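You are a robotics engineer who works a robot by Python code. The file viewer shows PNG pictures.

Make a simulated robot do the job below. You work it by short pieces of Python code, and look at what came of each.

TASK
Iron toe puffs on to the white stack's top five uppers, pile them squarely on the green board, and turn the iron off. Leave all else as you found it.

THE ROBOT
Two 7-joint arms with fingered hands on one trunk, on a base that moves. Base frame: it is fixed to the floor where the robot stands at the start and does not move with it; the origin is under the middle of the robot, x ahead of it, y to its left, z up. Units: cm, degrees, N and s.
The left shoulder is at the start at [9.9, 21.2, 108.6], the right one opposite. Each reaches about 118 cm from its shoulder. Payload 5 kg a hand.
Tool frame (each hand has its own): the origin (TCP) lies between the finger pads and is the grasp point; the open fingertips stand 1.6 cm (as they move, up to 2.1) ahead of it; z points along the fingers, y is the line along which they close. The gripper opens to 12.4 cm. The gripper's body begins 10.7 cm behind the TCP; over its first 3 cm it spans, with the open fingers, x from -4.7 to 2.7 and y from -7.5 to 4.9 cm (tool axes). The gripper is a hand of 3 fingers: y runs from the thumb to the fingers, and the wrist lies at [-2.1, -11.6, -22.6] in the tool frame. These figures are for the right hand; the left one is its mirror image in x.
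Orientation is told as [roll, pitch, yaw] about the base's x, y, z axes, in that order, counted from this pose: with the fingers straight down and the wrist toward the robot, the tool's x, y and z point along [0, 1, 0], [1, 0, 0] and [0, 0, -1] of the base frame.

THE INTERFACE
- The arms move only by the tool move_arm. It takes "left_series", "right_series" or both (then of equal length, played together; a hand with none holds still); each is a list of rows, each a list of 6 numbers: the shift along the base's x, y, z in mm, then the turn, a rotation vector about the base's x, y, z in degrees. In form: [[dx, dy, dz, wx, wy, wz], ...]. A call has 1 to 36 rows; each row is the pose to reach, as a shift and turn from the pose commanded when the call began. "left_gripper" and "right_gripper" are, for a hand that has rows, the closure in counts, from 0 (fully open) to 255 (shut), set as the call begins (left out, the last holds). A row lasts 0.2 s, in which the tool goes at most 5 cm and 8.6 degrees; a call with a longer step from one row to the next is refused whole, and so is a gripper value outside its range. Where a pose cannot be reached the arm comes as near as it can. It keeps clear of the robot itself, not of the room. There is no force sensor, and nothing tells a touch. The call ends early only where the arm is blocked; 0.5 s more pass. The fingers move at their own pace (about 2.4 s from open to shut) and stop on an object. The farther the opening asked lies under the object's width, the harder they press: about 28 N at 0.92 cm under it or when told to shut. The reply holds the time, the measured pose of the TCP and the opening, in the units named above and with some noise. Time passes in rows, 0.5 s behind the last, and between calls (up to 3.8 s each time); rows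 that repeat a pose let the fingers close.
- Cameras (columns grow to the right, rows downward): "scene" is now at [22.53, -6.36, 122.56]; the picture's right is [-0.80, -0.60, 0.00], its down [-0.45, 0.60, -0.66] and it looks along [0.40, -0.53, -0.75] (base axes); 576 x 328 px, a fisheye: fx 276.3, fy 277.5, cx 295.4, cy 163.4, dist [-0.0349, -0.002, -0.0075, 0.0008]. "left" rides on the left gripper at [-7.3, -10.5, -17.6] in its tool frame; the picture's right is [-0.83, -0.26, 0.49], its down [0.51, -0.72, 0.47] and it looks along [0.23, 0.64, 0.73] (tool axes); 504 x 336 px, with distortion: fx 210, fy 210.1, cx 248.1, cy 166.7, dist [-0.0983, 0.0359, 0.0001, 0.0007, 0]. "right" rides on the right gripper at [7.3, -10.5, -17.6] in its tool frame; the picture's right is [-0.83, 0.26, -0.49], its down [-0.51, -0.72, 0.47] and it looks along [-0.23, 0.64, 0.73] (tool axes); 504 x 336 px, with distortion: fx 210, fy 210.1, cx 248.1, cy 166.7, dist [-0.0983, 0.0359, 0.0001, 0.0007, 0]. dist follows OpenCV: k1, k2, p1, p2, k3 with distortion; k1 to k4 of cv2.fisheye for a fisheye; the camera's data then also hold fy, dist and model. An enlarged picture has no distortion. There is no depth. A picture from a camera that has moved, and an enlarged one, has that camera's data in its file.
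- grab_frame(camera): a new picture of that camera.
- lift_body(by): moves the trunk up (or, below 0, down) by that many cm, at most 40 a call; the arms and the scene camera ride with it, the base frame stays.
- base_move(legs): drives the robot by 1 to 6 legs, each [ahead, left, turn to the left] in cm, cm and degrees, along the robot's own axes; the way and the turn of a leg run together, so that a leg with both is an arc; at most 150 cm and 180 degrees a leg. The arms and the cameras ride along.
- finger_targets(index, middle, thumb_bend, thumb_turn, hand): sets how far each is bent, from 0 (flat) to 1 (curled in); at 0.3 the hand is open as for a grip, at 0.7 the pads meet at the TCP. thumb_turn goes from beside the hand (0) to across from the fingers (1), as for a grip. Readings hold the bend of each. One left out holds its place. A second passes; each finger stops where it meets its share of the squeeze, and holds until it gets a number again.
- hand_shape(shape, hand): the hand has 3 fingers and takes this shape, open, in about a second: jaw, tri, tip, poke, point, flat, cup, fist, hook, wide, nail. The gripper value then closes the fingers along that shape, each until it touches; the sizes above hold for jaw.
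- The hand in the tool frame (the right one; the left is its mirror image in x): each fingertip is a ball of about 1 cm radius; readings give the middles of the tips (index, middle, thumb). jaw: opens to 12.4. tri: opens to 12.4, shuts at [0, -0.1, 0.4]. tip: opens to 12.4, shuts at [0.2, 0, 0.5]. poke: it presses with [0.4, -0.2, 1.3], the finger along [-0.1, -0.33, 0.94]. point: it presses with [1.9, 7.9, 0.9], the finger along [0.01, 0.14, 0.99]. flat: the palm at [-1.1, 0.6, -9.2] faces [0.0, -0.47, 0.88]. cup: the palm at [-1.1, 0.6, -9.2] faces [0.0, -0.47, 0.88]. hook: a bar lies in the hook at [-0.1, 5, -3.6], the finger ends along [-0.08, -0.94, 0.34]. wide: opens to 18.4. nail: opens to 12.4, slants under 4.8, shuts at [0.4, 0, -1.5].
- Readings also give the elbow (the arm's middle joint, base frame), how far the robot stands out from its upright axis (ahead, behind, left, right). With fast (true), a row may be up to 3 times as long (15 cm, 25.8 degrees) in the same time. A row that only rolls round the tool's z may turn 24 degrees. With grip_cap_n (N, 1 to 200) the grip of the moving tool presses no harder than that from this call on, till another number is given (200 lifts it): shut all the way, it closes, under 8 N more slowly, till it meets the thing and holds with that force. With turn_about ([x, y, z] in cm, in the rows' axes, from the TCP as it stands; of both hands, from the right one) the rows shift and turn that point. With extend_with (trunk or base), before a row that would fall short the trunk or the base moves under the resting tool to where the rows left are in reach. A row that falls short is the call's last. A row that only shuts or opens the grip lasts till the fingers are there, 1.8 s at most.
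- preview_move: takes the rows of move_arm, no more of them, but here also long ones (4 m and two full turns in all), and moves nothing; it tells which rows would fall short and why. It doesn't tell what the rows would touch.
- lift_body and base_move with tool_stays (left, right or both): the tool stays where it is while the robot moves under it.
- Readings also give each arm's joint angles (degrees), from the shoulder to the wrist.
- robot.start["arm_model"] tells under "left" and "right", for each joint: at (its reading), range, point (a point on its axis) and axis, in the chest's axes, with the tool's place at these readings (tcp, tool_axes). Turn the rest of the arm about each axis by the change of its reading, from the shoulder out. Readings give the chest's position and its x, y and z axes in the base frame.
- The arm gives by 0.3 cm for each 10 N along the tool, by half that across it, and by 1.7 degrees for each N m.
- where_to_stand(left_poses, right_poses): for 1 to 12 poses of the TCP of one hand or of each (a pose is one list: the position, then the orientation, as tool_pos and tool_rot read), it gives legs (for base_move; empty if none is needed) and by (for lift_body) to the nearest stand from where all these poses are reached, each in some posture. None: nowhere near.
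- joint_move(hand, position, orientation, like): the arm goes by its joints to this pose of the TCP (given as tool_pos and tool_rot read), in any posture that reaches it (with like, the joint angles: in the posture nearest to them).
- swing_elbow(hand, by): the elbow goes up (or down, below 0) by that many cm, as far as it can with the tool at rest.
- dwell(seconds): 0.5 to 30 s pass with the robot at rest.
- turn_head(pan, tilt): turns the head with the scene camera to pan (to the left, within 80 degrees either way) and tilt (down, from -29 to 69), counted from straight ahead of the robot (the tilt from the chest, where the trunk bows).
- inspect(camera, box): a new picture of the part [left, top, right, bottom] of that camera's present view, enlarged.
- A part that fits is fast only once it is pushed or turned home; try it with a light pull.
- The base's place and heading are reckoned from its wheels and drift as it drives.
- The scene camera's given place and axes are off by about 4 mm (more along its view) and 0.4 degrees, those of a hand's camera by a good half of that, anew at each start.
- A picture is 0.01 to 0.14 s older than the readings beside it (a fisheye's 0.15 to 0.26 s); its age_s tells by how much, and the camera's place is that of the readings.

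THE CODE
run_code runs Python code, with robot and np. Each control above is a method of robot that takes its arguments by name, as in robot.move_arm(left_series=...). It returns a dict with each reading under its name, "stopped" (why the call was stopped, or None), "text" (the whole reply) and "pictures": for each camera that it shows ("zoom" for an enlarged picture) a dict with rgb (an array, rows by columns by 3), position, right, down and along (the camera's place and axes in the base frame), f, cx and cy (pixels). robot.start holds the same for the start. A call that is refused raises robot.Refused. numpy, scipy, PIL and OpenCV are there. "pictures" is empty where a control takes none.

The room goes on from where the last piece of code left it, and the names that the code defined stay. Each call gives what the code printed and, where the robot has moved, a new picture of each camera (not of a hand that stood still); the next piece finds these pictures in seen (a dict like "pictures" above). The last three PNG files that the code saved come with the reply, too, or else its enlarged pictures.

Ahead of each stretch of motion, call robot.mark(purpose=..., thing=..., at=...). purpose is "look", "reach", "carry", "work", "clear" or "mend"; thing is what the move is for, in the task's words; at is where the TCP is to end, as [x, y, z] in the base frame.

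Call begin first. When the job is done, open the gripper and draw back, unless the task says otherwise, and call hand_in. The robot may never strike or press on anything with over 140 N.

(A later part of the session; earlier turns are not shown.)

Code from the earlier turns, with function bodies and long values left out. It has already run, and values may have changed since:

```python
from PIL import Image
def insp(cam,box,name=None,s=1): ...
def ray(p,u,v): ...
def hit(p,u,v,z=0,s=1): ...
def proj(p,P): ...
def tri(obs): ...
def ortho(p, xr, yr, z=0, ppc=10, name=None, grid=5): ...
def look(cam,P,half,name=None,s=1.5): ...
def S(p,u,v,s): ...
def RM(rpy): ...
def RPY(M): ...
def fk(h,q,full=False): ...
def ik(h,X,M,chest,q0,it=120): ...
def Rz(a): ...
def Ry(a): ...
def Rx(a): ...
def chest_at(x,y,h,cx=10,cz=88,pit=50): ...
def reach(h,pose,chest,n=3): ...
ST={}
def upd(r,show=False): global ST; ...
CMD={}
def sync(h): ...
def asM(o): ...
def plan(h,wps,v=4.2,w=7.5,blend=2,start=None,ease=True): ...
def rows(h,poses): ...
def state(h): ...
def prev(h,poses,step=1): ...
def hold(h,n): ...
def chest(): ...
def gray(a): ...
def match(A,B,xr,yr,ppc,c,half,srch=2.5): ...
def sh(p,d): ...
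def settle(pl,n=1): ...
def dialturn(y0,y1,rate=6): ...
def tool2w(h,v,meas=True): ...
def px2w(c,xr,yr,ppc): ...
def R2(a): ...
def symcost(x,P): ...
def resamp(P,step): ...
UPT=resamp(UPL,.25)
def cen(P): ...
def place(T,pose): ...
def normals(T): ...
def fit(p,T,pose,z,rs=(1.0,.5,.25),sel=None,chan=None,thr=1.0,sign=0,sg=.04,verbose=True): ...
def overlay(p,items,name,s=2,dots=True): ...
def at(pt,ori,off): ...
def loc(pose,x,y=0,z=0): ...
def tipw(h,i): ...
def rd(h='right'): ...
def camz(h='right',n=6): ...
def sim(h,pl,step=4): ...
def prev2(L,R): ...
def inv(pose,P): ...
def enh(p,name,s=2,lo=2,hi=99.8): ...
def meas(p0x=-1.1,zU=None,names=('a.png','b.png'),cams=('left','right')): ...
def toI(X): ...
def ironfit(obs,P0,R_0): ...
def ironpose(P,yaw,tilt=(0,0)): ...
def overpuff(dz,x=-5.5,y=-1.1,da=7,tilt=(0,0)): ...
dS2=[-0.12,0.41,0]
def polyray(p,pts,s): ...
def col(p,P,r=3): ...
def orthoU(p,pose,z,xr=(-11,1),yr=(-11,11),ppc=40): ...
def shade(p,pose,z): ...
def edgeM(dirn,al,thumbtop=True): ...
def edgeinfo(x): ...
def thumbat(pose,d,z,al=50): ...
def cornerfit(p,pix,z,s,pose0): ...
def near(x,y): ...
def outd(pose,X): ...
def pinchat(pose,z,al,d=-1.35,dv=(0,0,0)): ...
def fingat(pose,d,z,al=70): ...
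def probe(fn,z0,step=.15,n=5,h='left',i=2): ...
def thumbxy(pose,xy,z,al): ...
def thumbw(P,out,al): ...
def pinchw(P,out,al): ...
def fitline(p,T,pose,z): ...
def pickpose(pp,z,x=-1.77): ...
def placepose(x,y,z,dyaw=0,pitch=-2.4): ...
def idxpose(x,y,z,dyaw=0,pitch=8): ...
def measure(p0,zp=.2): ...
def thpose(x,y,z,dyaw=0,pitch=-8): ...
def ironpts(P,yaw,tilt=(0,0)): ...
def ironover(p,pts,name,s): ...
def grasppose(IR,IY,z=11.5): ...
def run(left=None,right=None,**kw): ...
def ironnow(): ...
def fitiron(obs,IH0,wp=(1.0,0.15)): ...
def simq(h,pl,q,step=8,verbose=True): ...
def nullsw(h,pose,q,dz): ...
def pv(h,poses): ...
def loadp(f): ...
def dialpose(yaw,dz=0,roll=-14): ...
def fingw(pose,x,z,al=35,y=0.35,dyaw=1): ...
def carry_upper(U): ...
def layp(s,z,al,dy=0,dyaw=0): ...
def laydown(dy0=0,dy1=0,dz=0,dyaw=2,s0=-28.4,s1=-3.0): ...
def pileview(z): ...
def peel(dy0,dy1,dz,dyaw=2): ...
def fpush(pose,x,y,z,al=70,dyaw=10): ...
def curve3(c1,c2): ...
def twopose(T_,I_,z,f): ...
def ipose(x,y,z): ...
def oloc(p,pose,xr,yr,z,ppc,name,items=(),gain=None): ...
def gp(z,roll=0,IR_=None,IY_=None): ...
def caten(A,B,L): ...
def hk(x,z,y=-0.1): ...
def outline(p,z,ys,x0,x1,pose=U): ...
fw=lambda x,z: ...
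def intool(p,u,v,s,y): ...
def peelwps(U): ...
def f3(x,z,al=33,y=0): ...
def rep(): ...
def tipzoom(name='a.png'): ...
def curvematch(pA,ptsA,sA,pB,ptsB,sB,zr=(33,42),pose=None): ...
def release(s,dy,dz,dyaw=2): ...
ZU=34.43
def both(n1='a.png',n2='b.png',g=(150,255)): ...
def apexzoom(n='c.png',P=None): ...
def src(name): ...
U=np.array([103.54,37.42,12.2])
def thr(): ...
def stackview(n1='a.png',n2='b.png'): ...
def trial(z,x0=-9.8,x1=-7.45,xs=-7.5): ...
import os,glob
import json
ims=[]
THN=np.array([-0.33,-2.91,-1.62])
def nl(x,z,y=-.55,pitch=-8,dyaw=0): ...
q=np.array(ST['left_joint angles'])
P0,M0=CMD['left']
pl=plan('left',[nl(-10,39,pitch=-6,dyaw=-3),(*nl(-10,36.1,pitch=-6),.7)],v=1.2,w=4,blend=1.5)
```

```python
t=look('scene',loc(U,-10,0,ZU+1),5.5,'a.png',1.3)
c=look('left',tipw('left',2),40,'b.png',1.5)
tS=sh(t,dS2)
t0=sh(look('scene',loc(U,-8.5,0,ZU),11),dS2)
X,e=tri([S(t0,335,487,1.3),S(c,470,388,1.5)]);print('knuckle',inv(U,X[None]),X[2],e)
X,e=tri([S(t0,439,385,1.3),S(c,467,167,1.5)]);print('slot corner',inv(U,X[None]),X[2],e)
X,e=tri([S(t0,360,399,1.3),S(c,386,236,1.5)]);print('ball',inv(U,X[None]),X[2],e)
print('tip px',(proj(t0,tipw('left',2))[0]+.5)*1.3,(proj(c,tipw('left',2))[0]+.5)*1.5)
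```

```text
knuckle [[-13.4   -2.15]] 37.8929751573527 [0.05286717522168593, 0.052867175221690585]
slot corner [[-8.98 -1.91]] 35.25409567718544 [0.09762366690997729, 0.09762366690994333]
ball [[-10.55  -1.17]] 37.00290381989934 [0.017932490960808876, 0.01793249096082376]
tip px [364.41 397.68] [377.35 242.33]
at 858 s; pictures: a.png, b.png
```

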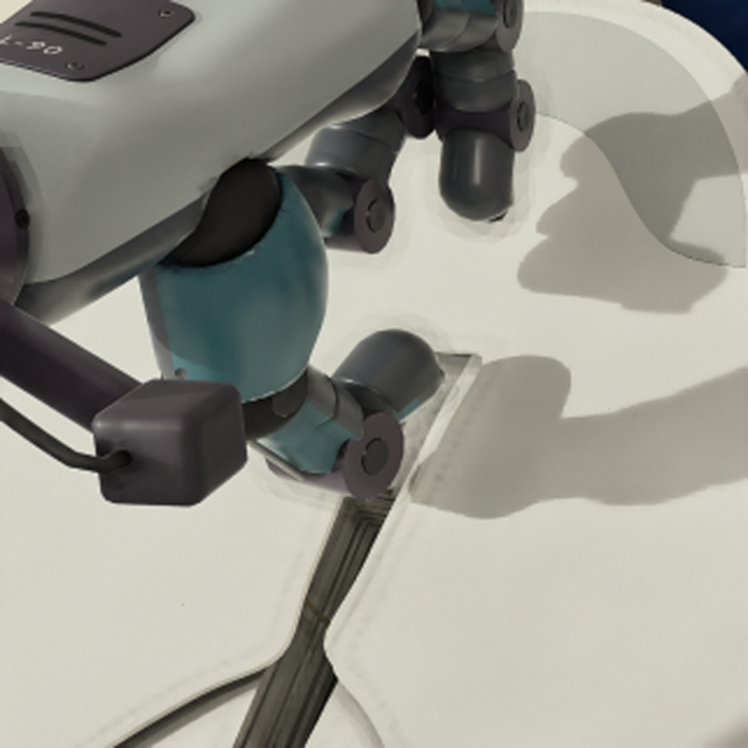

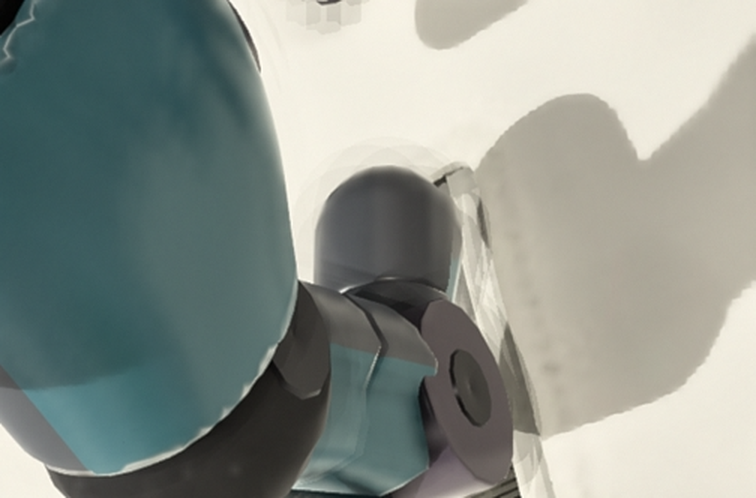

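```python
robot.mark(purpose="work",thing="fourth upper",at=list(map(float,nl(-7.6,35.5,pitch=-6)[0])))
def nview():
    ps=look('scene',loc(U,-13,0,ZU),60);p=sh(ps,dS2)
    oloc(p,U,(-32,7),(-18,18),ZU,24,'b.png',[],gain=(60,255))
    ub=fit(p,UPT,np.r_[loc(U,4.3,.05)[:2],13.0],ZU,rs=(.8,.3,.15),sel=(UPT[:,0]<-15)&(UPT[:,1]<2));print(inv(U,ub[None]),ub[2])
    t=look('scene',loc(U,-9,0,ZU+.5),11,'a.png',1.3);return ub
pl=plan('left',[(*nl(-9.9,35.52,pitch=-6),.3),(*nl(-7.6,35.52,pitch=-6),.3)],v=.3,blend=1)
r=run(left=pl,quiet=True);thr();ub=nview()
```

```text
860.3 [-7.65 -0.54] 35.408429288429524 [-0.31, -2.81, -1.53] [0.7, 0.93, 0.5, 1.0] 34.18 34.21
fit [107.33  38.12  12.74] n 201 / 201 inl 170 med 0.022
[[ 3.86 -0.11]] 12.736067680229661
at 860 s; pictures: scene, left, b.png, a.png
```

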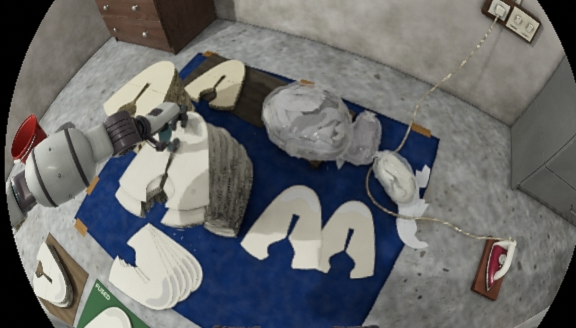

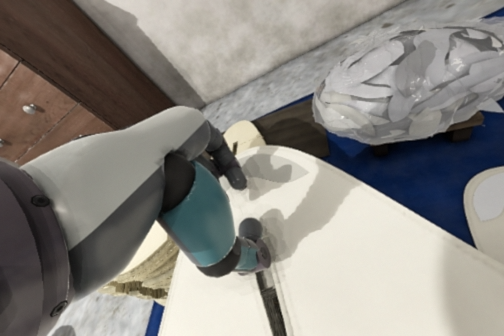

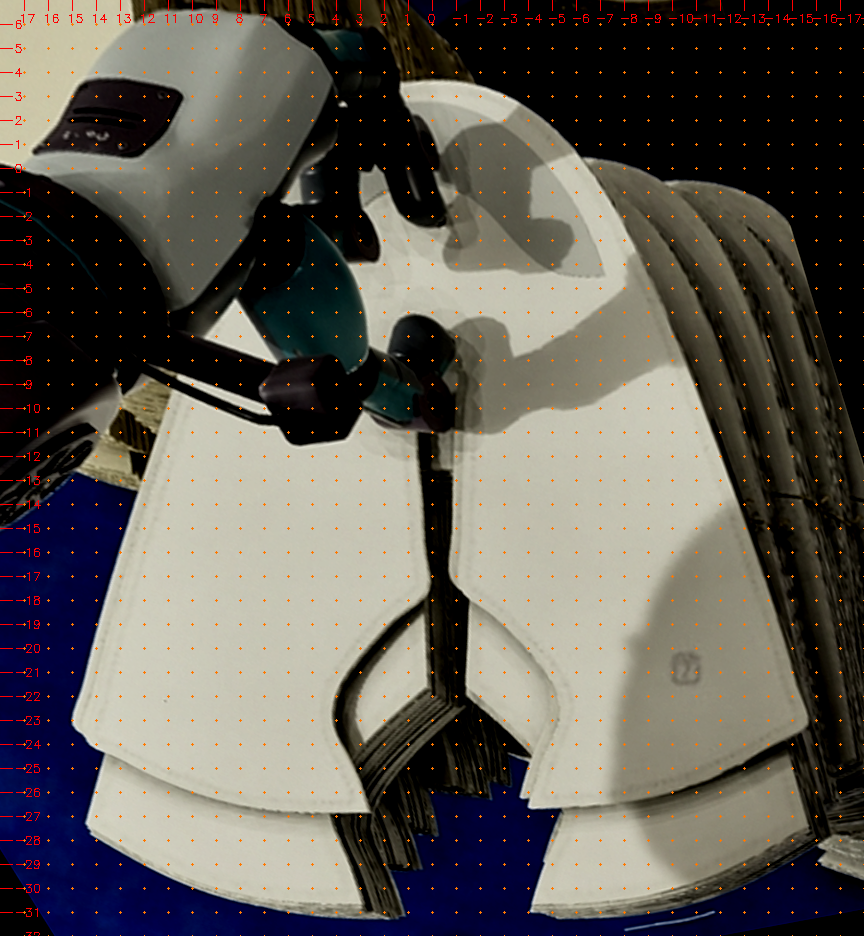

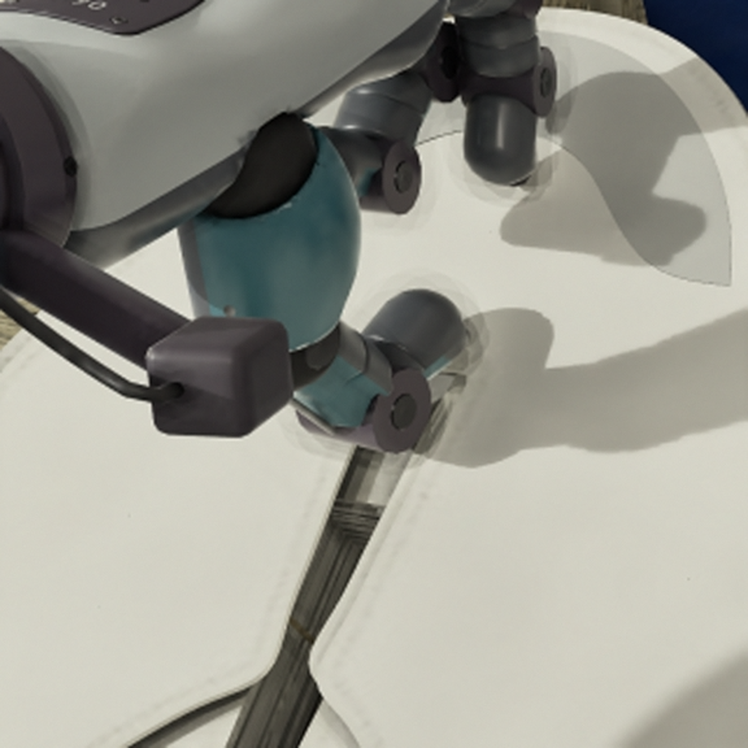

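```python
t1=sh(look('scene',loc(U,-8,-1,ZU+.5),8),dS2)
oloc(t1,U,(-12.5,-4.5),(-5.5,2.5),ZU,80,'a.png',gain=(30,220))
oloc(t0,np.r_[loc(U,-2.32,0)[:2],U[2]],(-12.5,-4.5),(-5.5,2.5),ZU,80,'b.png',gain=(30,220))
c=look('left',tipw('left',2),32,'c.png',1.5)
print(inv(U,np.array(t1['position'])[None]),t1['position'])
```

```text
[[-40.74 -40.83]] [ 72.35 -11.1   96.94]
at 860 s; pictures: a.png, b.png, c.png
```

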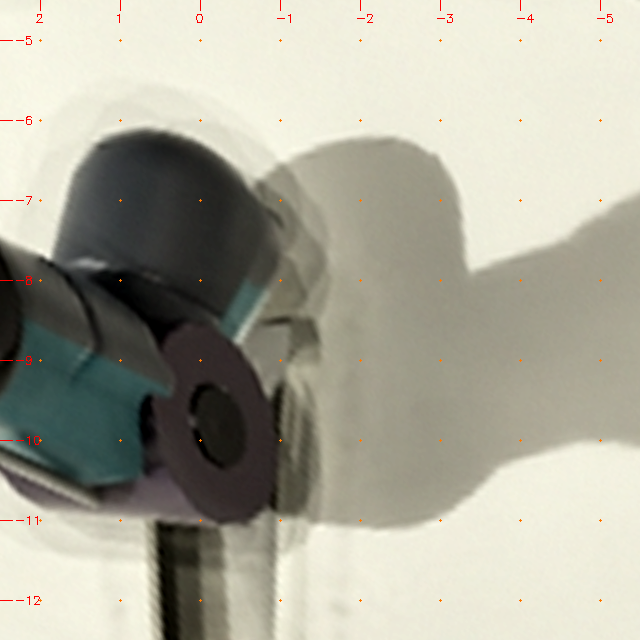

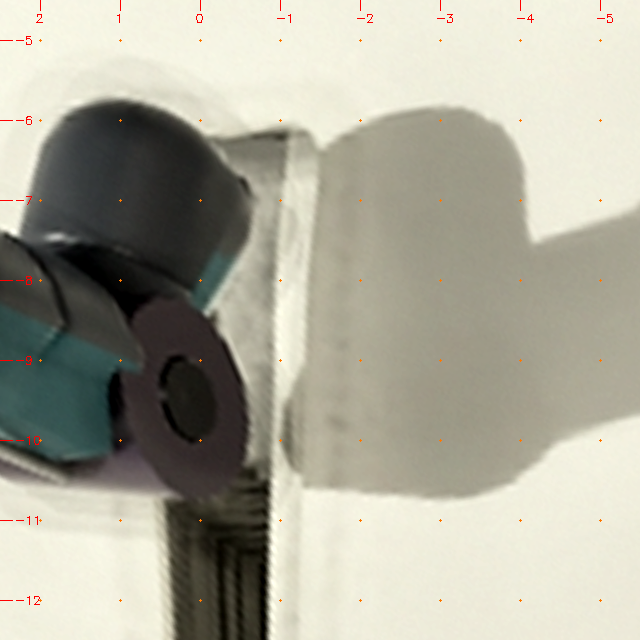

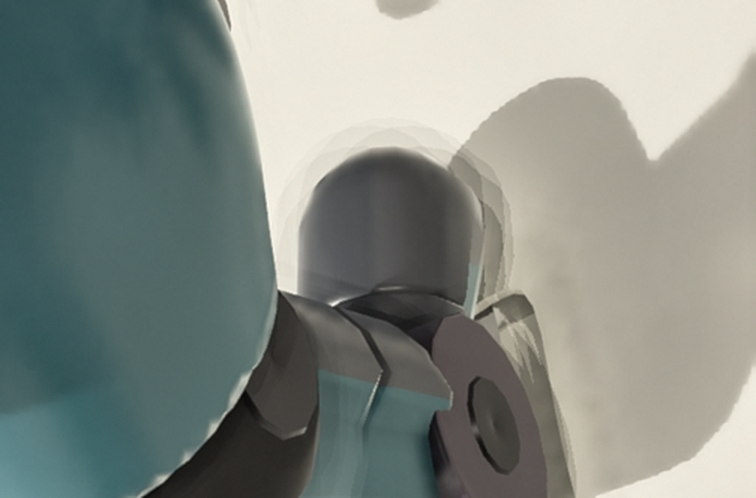

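```python
def ntrial(zprev,z,x1=-7.6,xs=-7.6):
    pl=plan('left',[(*nl(xs-.4,zprev+.25,pitch=-6),.4),(*nl(-9.5,zprev+.2,pitch=-6),.7),(*nl(-9.8,z,pitch=-6),.25),(*nl(x1,z,pitch=-6),.3)],v=.3,blend=1)
    r=run(left=pl,quiet=True);thr();return nview()
ub=ntrial(35.52,35.38)
```

```text
863.4 [-7.39 -0.44] 35.258429288429525 [-0.31, -2.81, -1.53] [0.7, 0.93, 0.5, 1.0] 34.03 34.07
fit [107.34  38.13  12.73] n 201 / 201 inl 169 med 0.022
[[ 3.86 -0.11]] 12.725810000070023
at 863 s; pictures: scene, b.png, a.png
```

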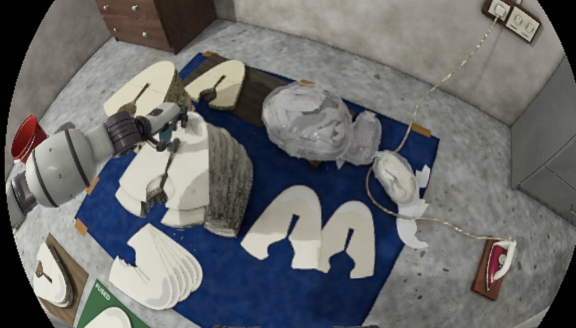

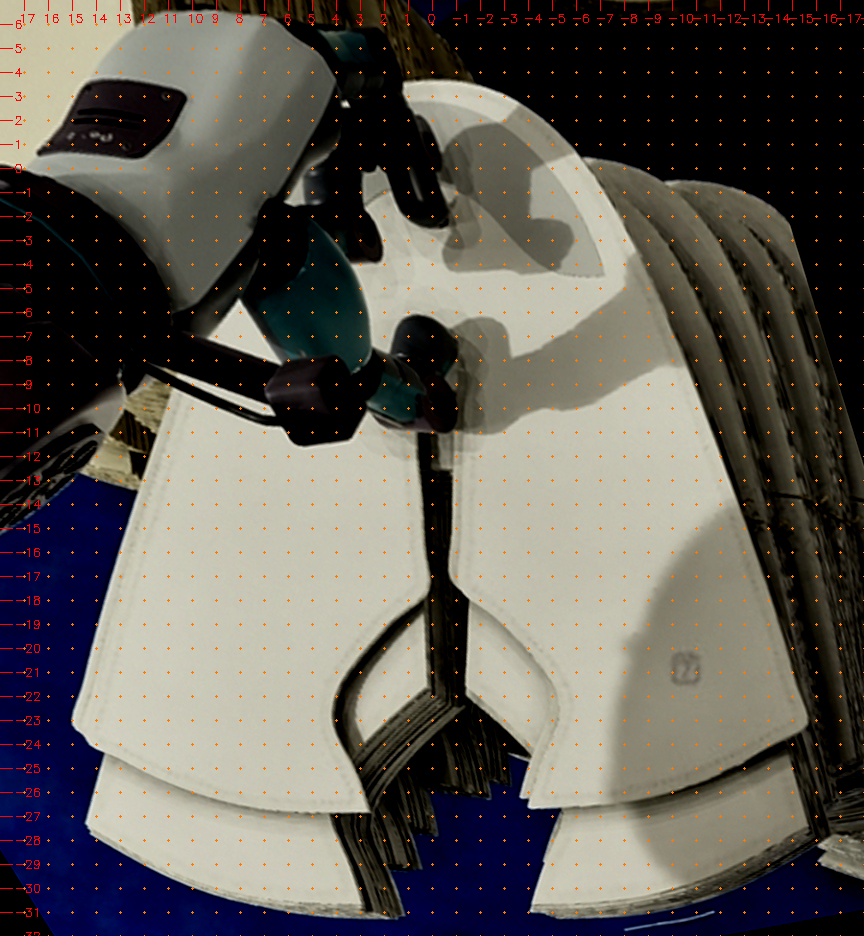

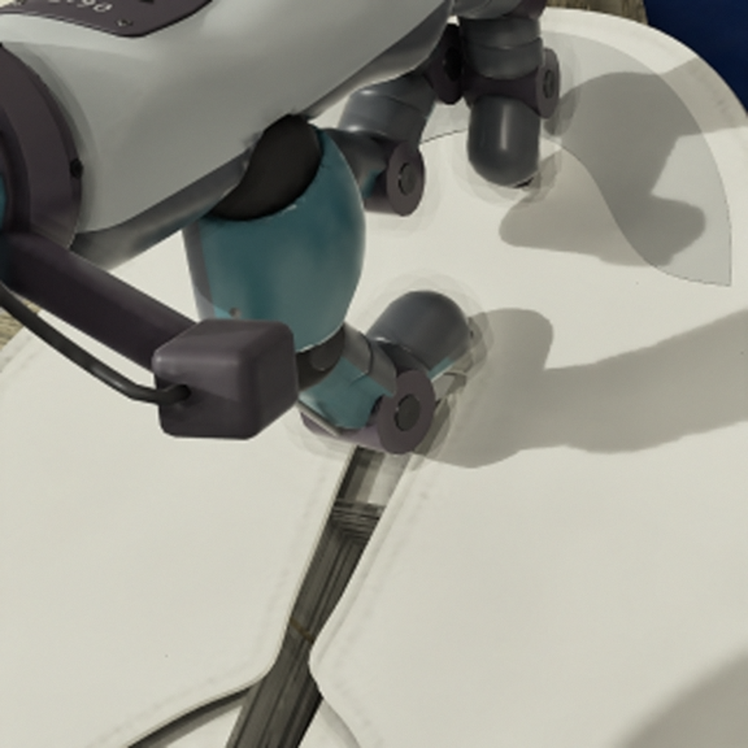

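```python
ub=ntrial(35.38,35.25)
```

```text
866.5 [-7.6  -0.54] 35.193911203209794 [-0.4, -2.85, -1.62] [0.7, 0.93, 0.5, 1.0] 33.88 33.94
fit [107.35  38.07  12.65] n 201 / 201 inl 168 med 0.018
[[ 3.86 -0.17]] 12.653165943855145
at 866 s; pictures: scene, b.png, a.png
```

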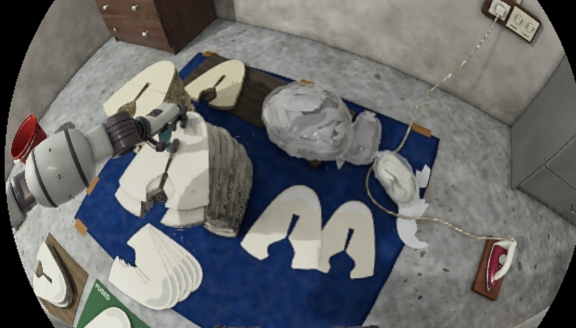

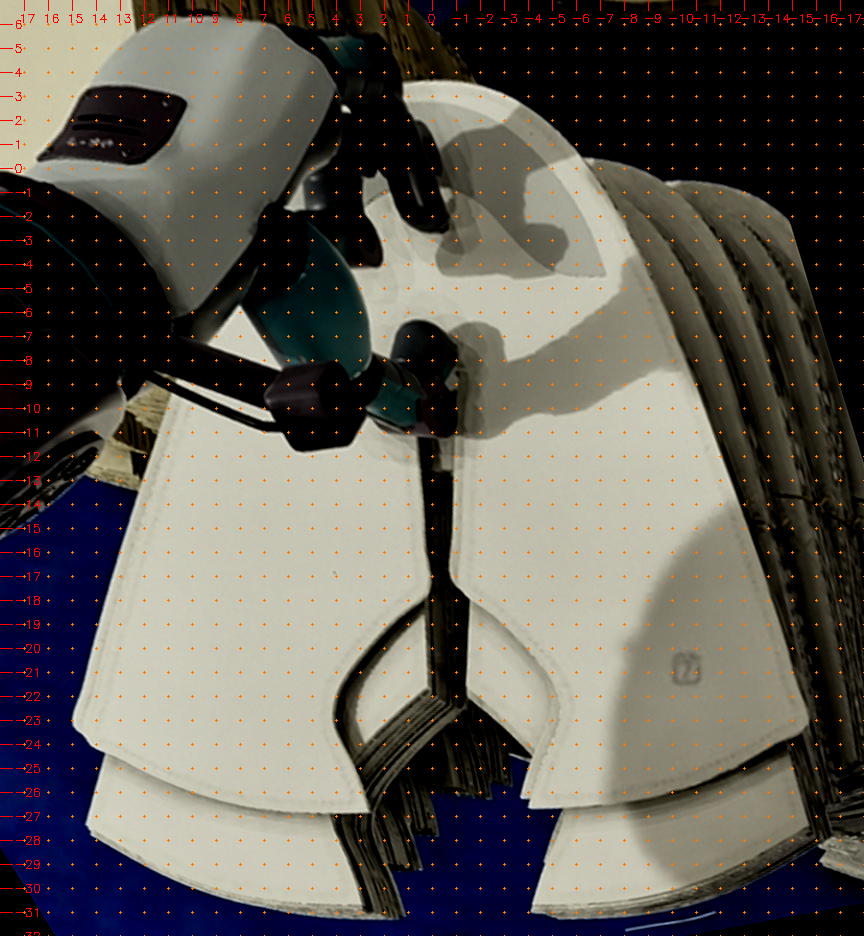

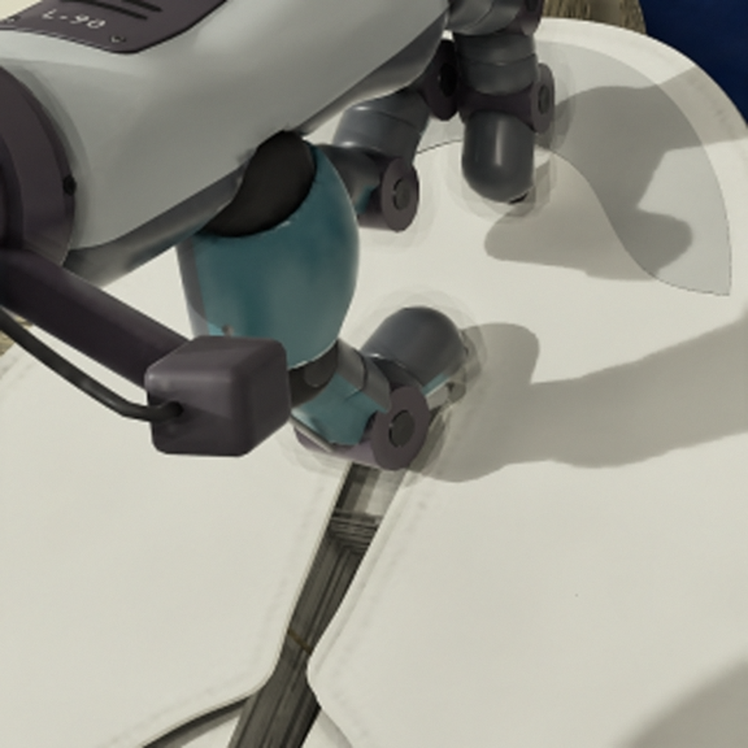

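```python
ub=ntrial(35.3,35.13)
```

```text
869.5 [-7.55 -0.48] 35.10391120320979 [-0.4, -2.85, -1.62] [0.7, 0.93, 0.5, 1.0] 33.79 33.82
fit [107.43  38.11  12.68] n 201 / 201 inl 176 med 0.023
[[ 3.95 -0.15]] 12.683592280198129
at 870 s; pictures: scene, b.png, a.png
```

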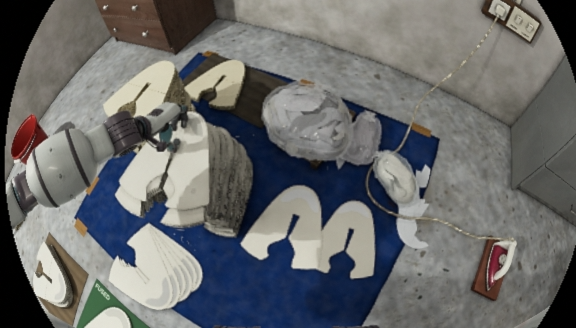

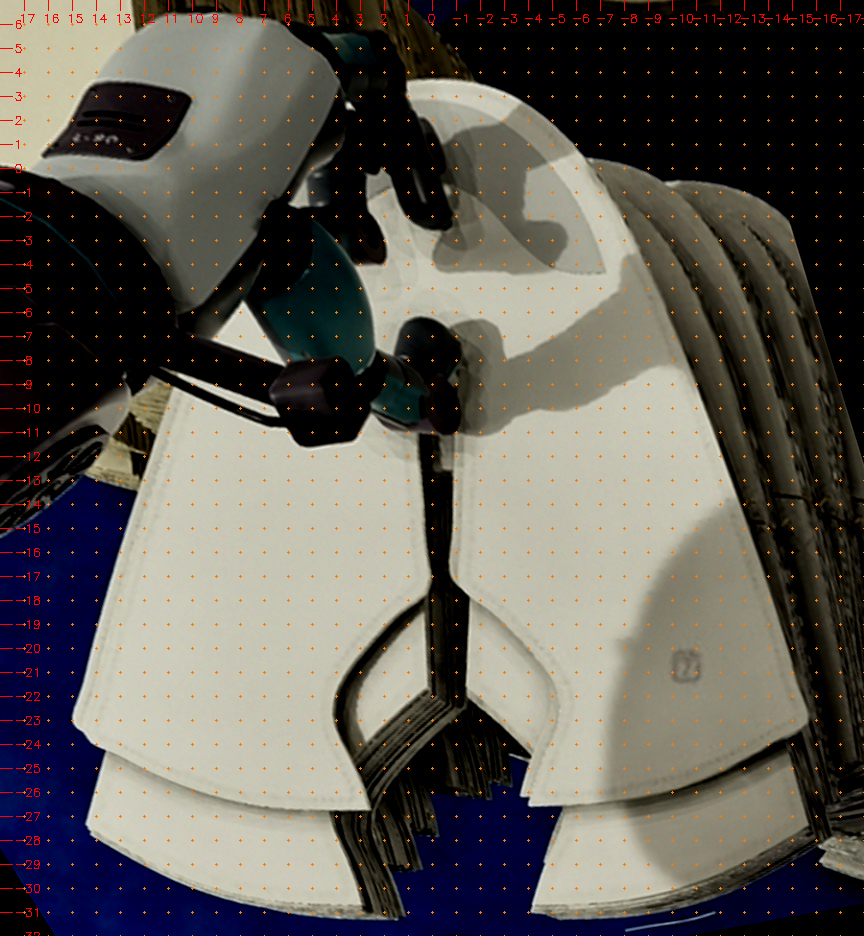

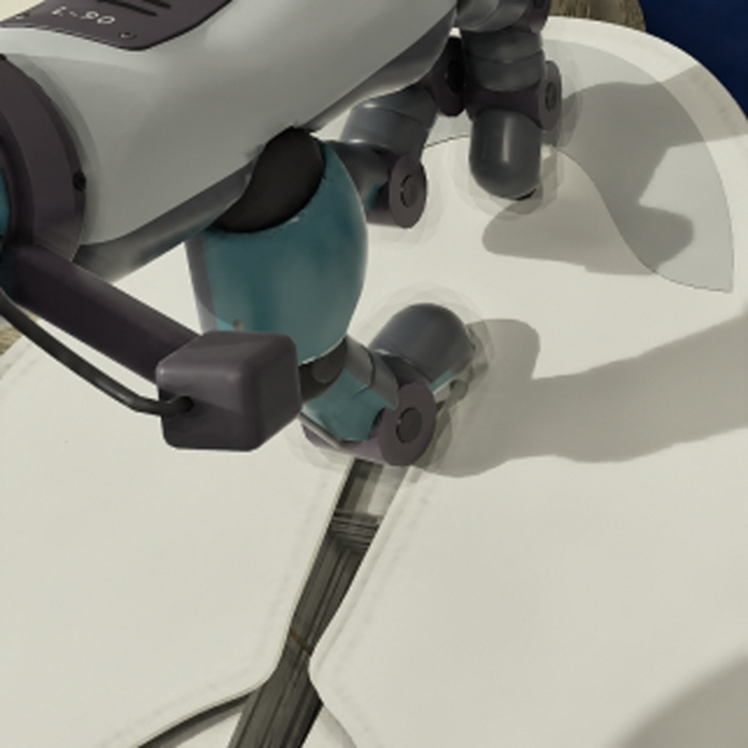

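```python
ub=ntrial(35.25,35.0,x1=-7.5)
```

```text
872.9 [-7.65 -0.8 ] 34.93391120320979 [-0.4, -2.85, -1.62] [0.7, 0.93, 0.5, 1.0] 33.62 33.69
fit [107.53  38.    12.25] n 201 / 201 inl 147 med 0.042
[[ 4.02 -0.27]] 12.252540389802261
at 873 s; pictures: scene, b.png, a.png
```

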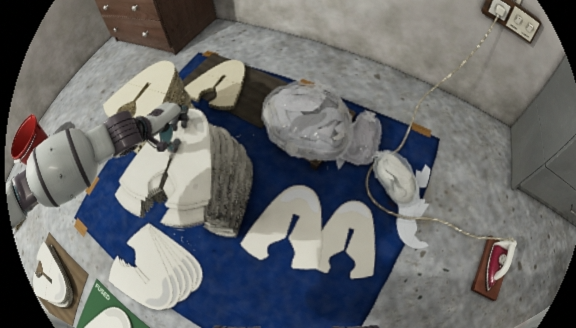

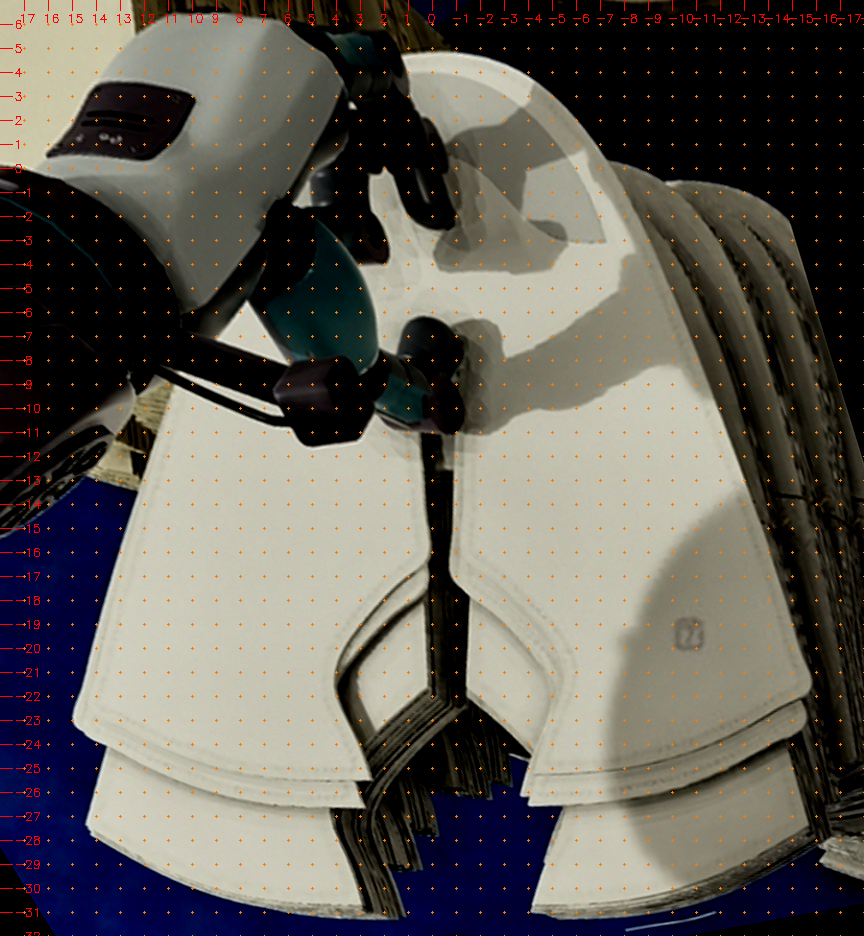

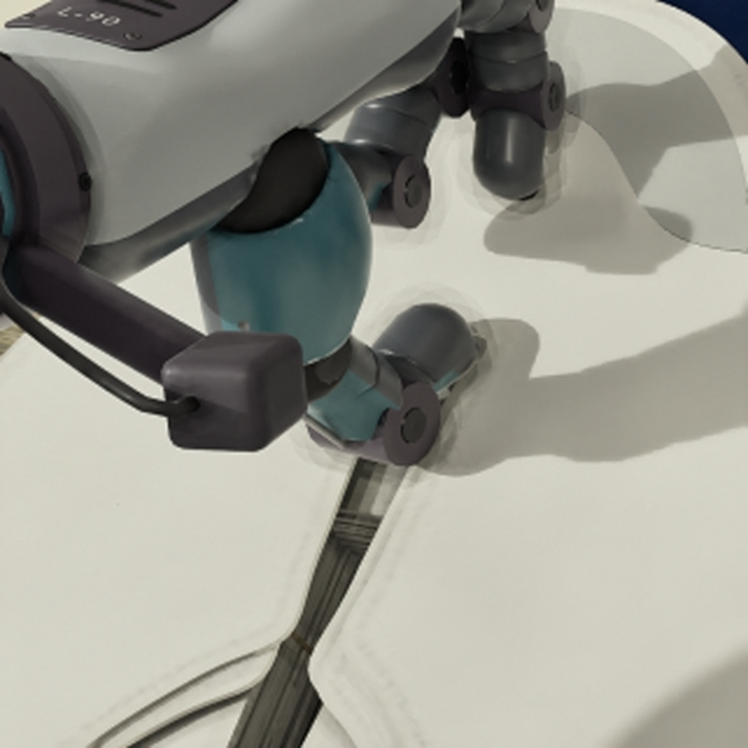

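```python
t=sh(look('scene',loc(U,-24,3,ZU),8),dS2);oloc(t,U,(-28,-20),(-1,8),ZU,90,'a.png',gain=(60,230))
t=sh(look('scene',loc(U,-23,-13,ZU),9),dS2);oloc(t,U,(-27,-19),(-17,-9),ZU,90,'b.png',gain=(60,200))
t=sh(look('scene',loc(U,-23,14,ZU),8),dS2);oloc(t,U,(-27,-19),(9,17),ZU,90,'c.png',gain=(140,230))
```

```text
at 873 s; pictures: a.png, b.png, c.png
```

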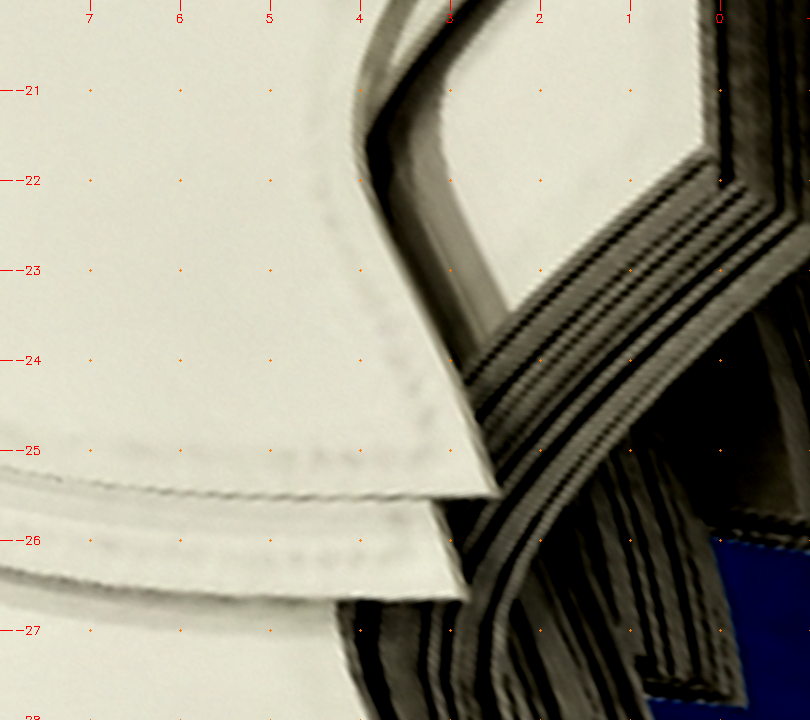

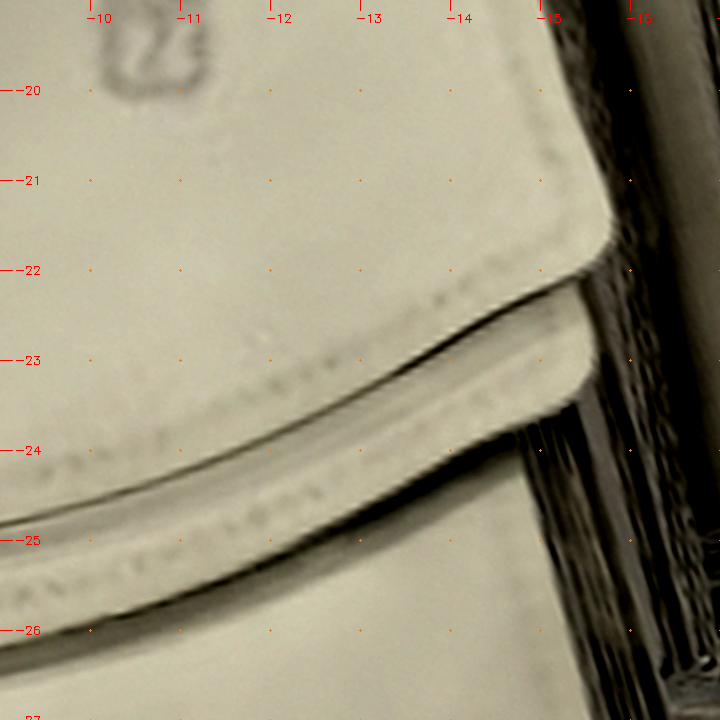

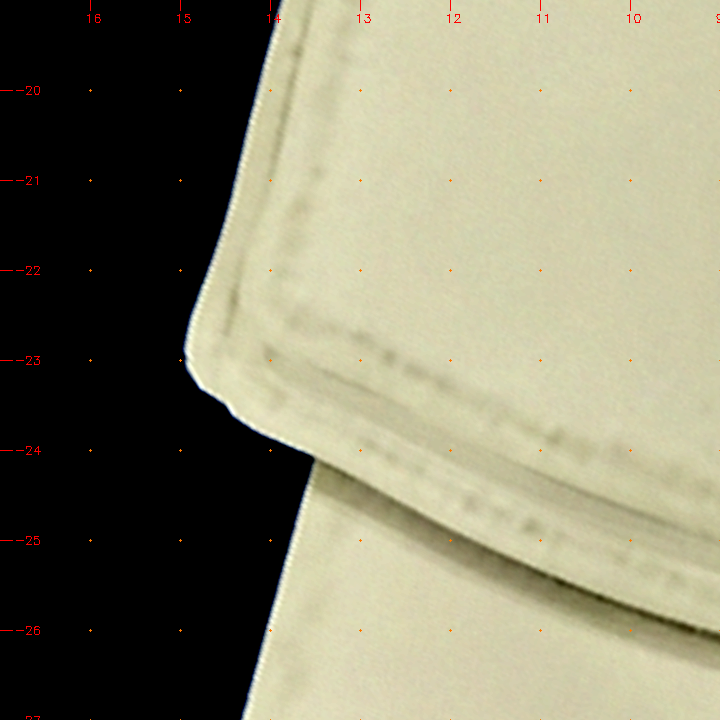

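```python
pl=plan('left',[(*nl(-6.15,35.02,pitch=-6),.3),(*nl(-6.5,35.15,pitch=-6),.3),(*nl(-6.7,37.2,pitch=-6),.8)],v=.3,blend=1)
r=run(left=pl,quiet=True);thr()
ps=look('scene',loc(U,-11,0,ZU),64);p=sh(ps,dS2)
oloc(p,U,(-32,9),(-18,18),ZU,23,'b.png',[],gain=(60,255))
c=look('left',loc(U,-1,-1,ZU),80,'a.png',1.5)
```

```text
875.2 [-6.61 -0.42] 37.22776511484246 [-0.21, -2.76, -1.58] [0.7, 0.93, 0.5, 1.0] 35.95 35.89
at 875 s; pictures: scene, left, b.png, a.png
```

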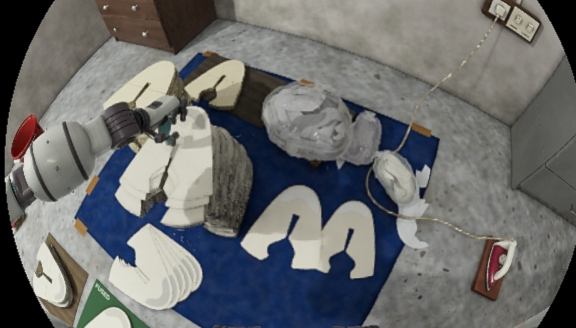

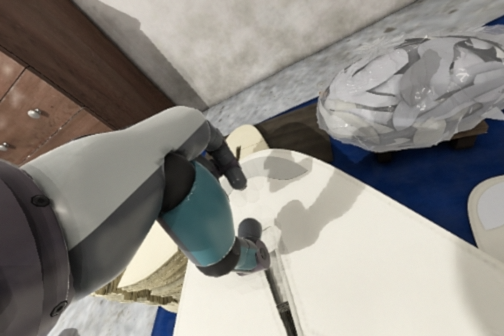

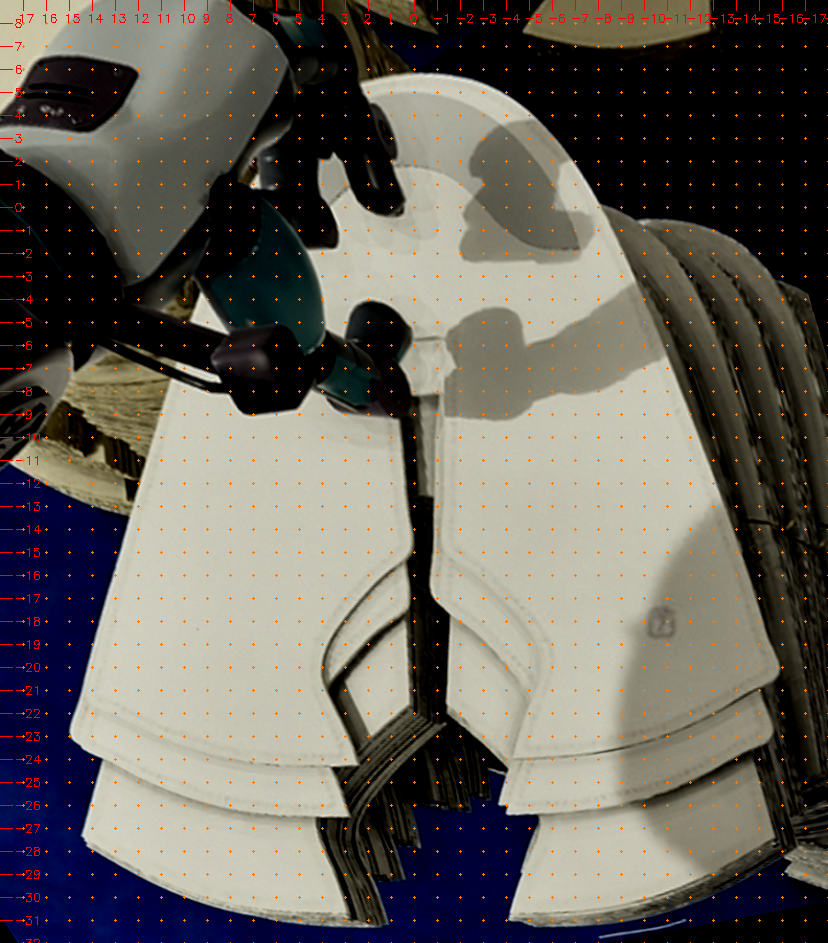

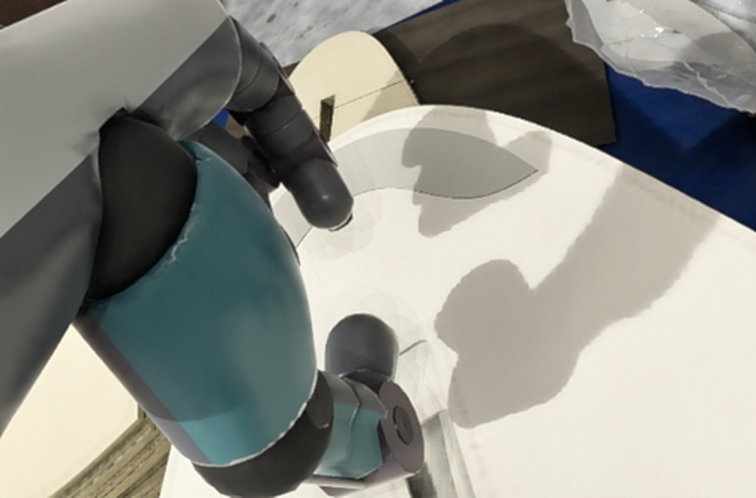

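```python
U4=np.r_[loc(U,6.65,-0.7)[:2],12.5]
robot.mark(purpose="reach",thing="fourth upper",at=list(map(float,fingw(U4,-1.7,35.6)[0])))
P0,M0=CMD['left']
pl=plan('left',[(P0+[2,0,4],M0,2),fingw(U4,5.0,41,46)],v=3.5,blend=1.5)
L=plan('left',[(*fingw(U4,2.8,32.8,y=0),2.0),(*fingw(U4,1.3,31.7,y=0),1)],v=3,blend=1.5,start=pl[-1])
ok,rr=pv('left',pl+L+plan('left',[fingw(U4,-.3,32.1),fingw(U4,-1.8,35.8)],start=L[-1]));print(ok,rr['text'][:300]);simq('left',pl+L,np.array(ST['left_joint angles']),4)
assert ok
r=run(left=pl,quiet=True)
r=upd(robot.hand_shape(shape='jaw',hand='left'))
c0=look('left',loc(U4,-2,0,33.6),70,'c.png',1.5)
r=run(left=L,lg=205,grip_cap_n=8,quiet=True)
def rep(): print([ (inv(U4,tipw('left',i)[None])[0].round(2),tipw('left',i)[2].round(2)) for i in range(3)],ST['left_fingertips'],ST['left_gripper_width'])
rep()
c=look('left',loc(U4,-2,0,33.6),70,'b.png',1.5)
for z in (33.8,33.4,33.0): print(z,outline(c,z,np.arange(-4,4.1),-3,1.2,U4).round(2),outline(c0,z,np.arange(-4,4.1),-3,1.5,U4).round(2))
oloc(c,U4,(-10,4),(-9,9),33.45,45,'a.png',[(UPT,(255,0,0))],gain=(80,255))
```

```text
True every row is in reach
left fingertips at the last pose, as now bent (base frame): [[110.4, 37.8, 36.4], [111.6, 39.8, 41.5], [107.3, 37.3, 41.1]]
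   0 [ 90.  69. -71. 112.  30. -40.  54.] 0.01 [46.26 47.68 72.33]
   4 [102.  62. -73. 104.  54. -56.  38.] 0.01 [53.87 47.76 72.79]
   8 [115.  42. -76.  72.  74. -83.  20.] 0.01 [70.9  42.8  72.88]
   12 [117.  32. -78.  54.  78. -91.  12.] 0.0 [77.87 38.18 72.42]
   16 [114.  26. -80.  41.  78. -92.   6.] 0.01 [80.98 34.19 69.51]
   18 [113.  27. -80.  44.  78. -92.   7.] 0.01 [80.02 34.88 69.1 ]
[(array([ 1.01, -1.23]), np.float64(32.0)), (array([1.29, 1.13]), np.float64(31.79)), (array([-1.2 , -0.45]), np.float64(35.55))] [[-0.84, 1.91, 0.56], [1.52, 2.26, 0.44], [-0.03, -2.26, 0.33]] 2.58
33.8 [-1.56  0.38 -0.38 -0.1   0.   -1.6  -2.9  -1.88 -2.9 ] [-1.56 -0.86 -0.36 -0.08  0.    1.04  0.14 -0.38 -0.84]
33.4 [-1.84 -1.12 -2.   -0.3  -0.18 -0.2  -2.94 -2.   -2.42] [-1.74 -1.02 -0.52 -0.22  1.42  1.    0.14 -0.44 -0.86]
33.0 [-2.14 -1.38 -0.86 -0.52 -0.38 -0.38 -1.36 -2.08 -2.56] [-1.9  -1.18 -0.66 -0.36  1.4   0.94  0.16 -0.52 -0.92]
at 881 s; pictures: scene, left, c.png, b.png, a.png
```

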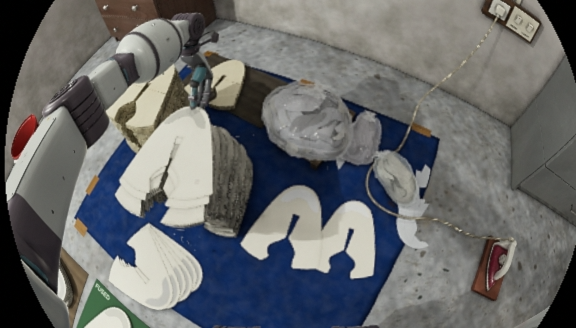

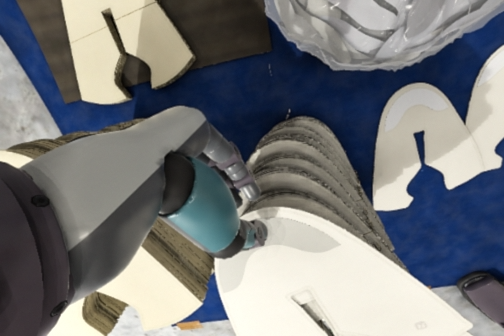

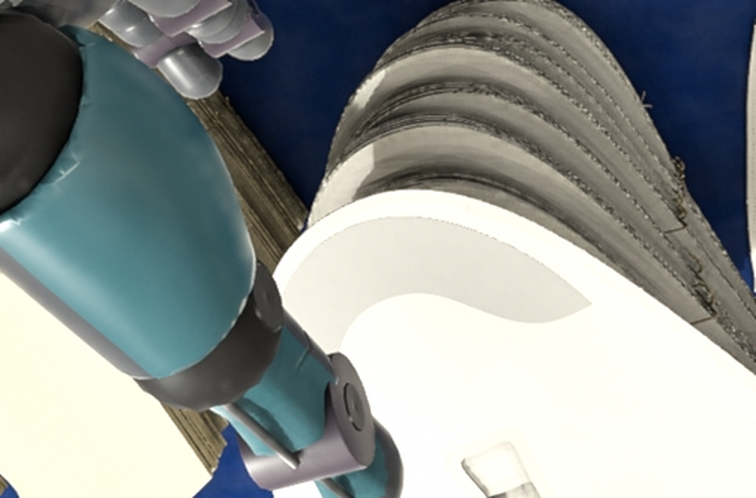

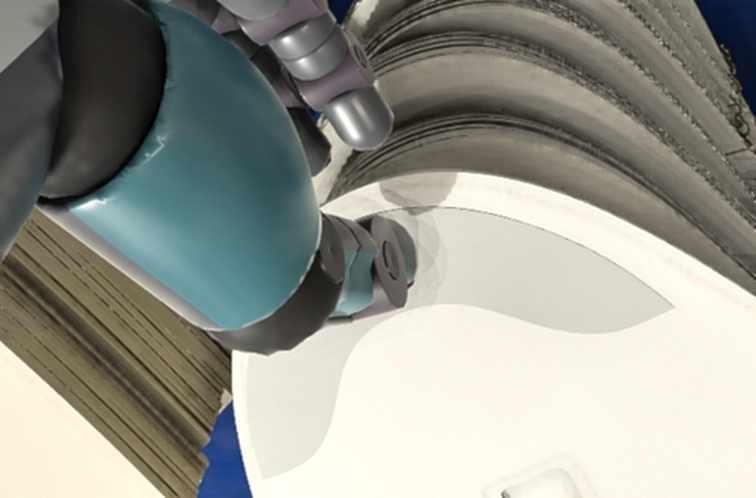

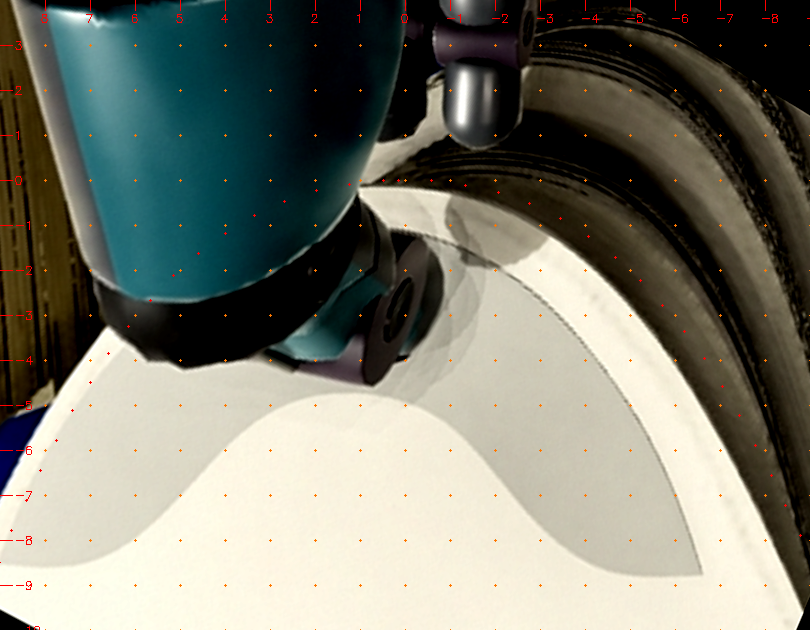

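```python
fw=lambda x,z: fingw(U4,x,z,y=0.2)
L=plan('left',[fw(-.25,32.1),fw(-.35,33.3),fw(-.5,34.5),fw(-.75,35.5),fw(-1.8,35.8)],v=.7,blend=1);assert pv('left',L)[0]
r=run(left=L,quiet=True);rep()
c2=look('left',loc(U4,-3,0,ZU+1),60,'a.png',1.5)
t=look('scene',loc(U4,-5,-2,ZU+1),22,'b.png',1.4)
cz=tipzoom('c.png')
```

```text
[(array([-1.89, -1.01]), np.float64(35.95)), (array([-2.02,  1.47]), np.float64(36.04)), (array([-4.45, -0.24]), np.float64(39.62))] [[-0.84, 2.24, 0.46], [1.65, 2.11, 0.5], [-0.03, -2.23, 0.43]] 2.36
at 883 s; pictures: scene, left, a.png, b.png, c.png
```

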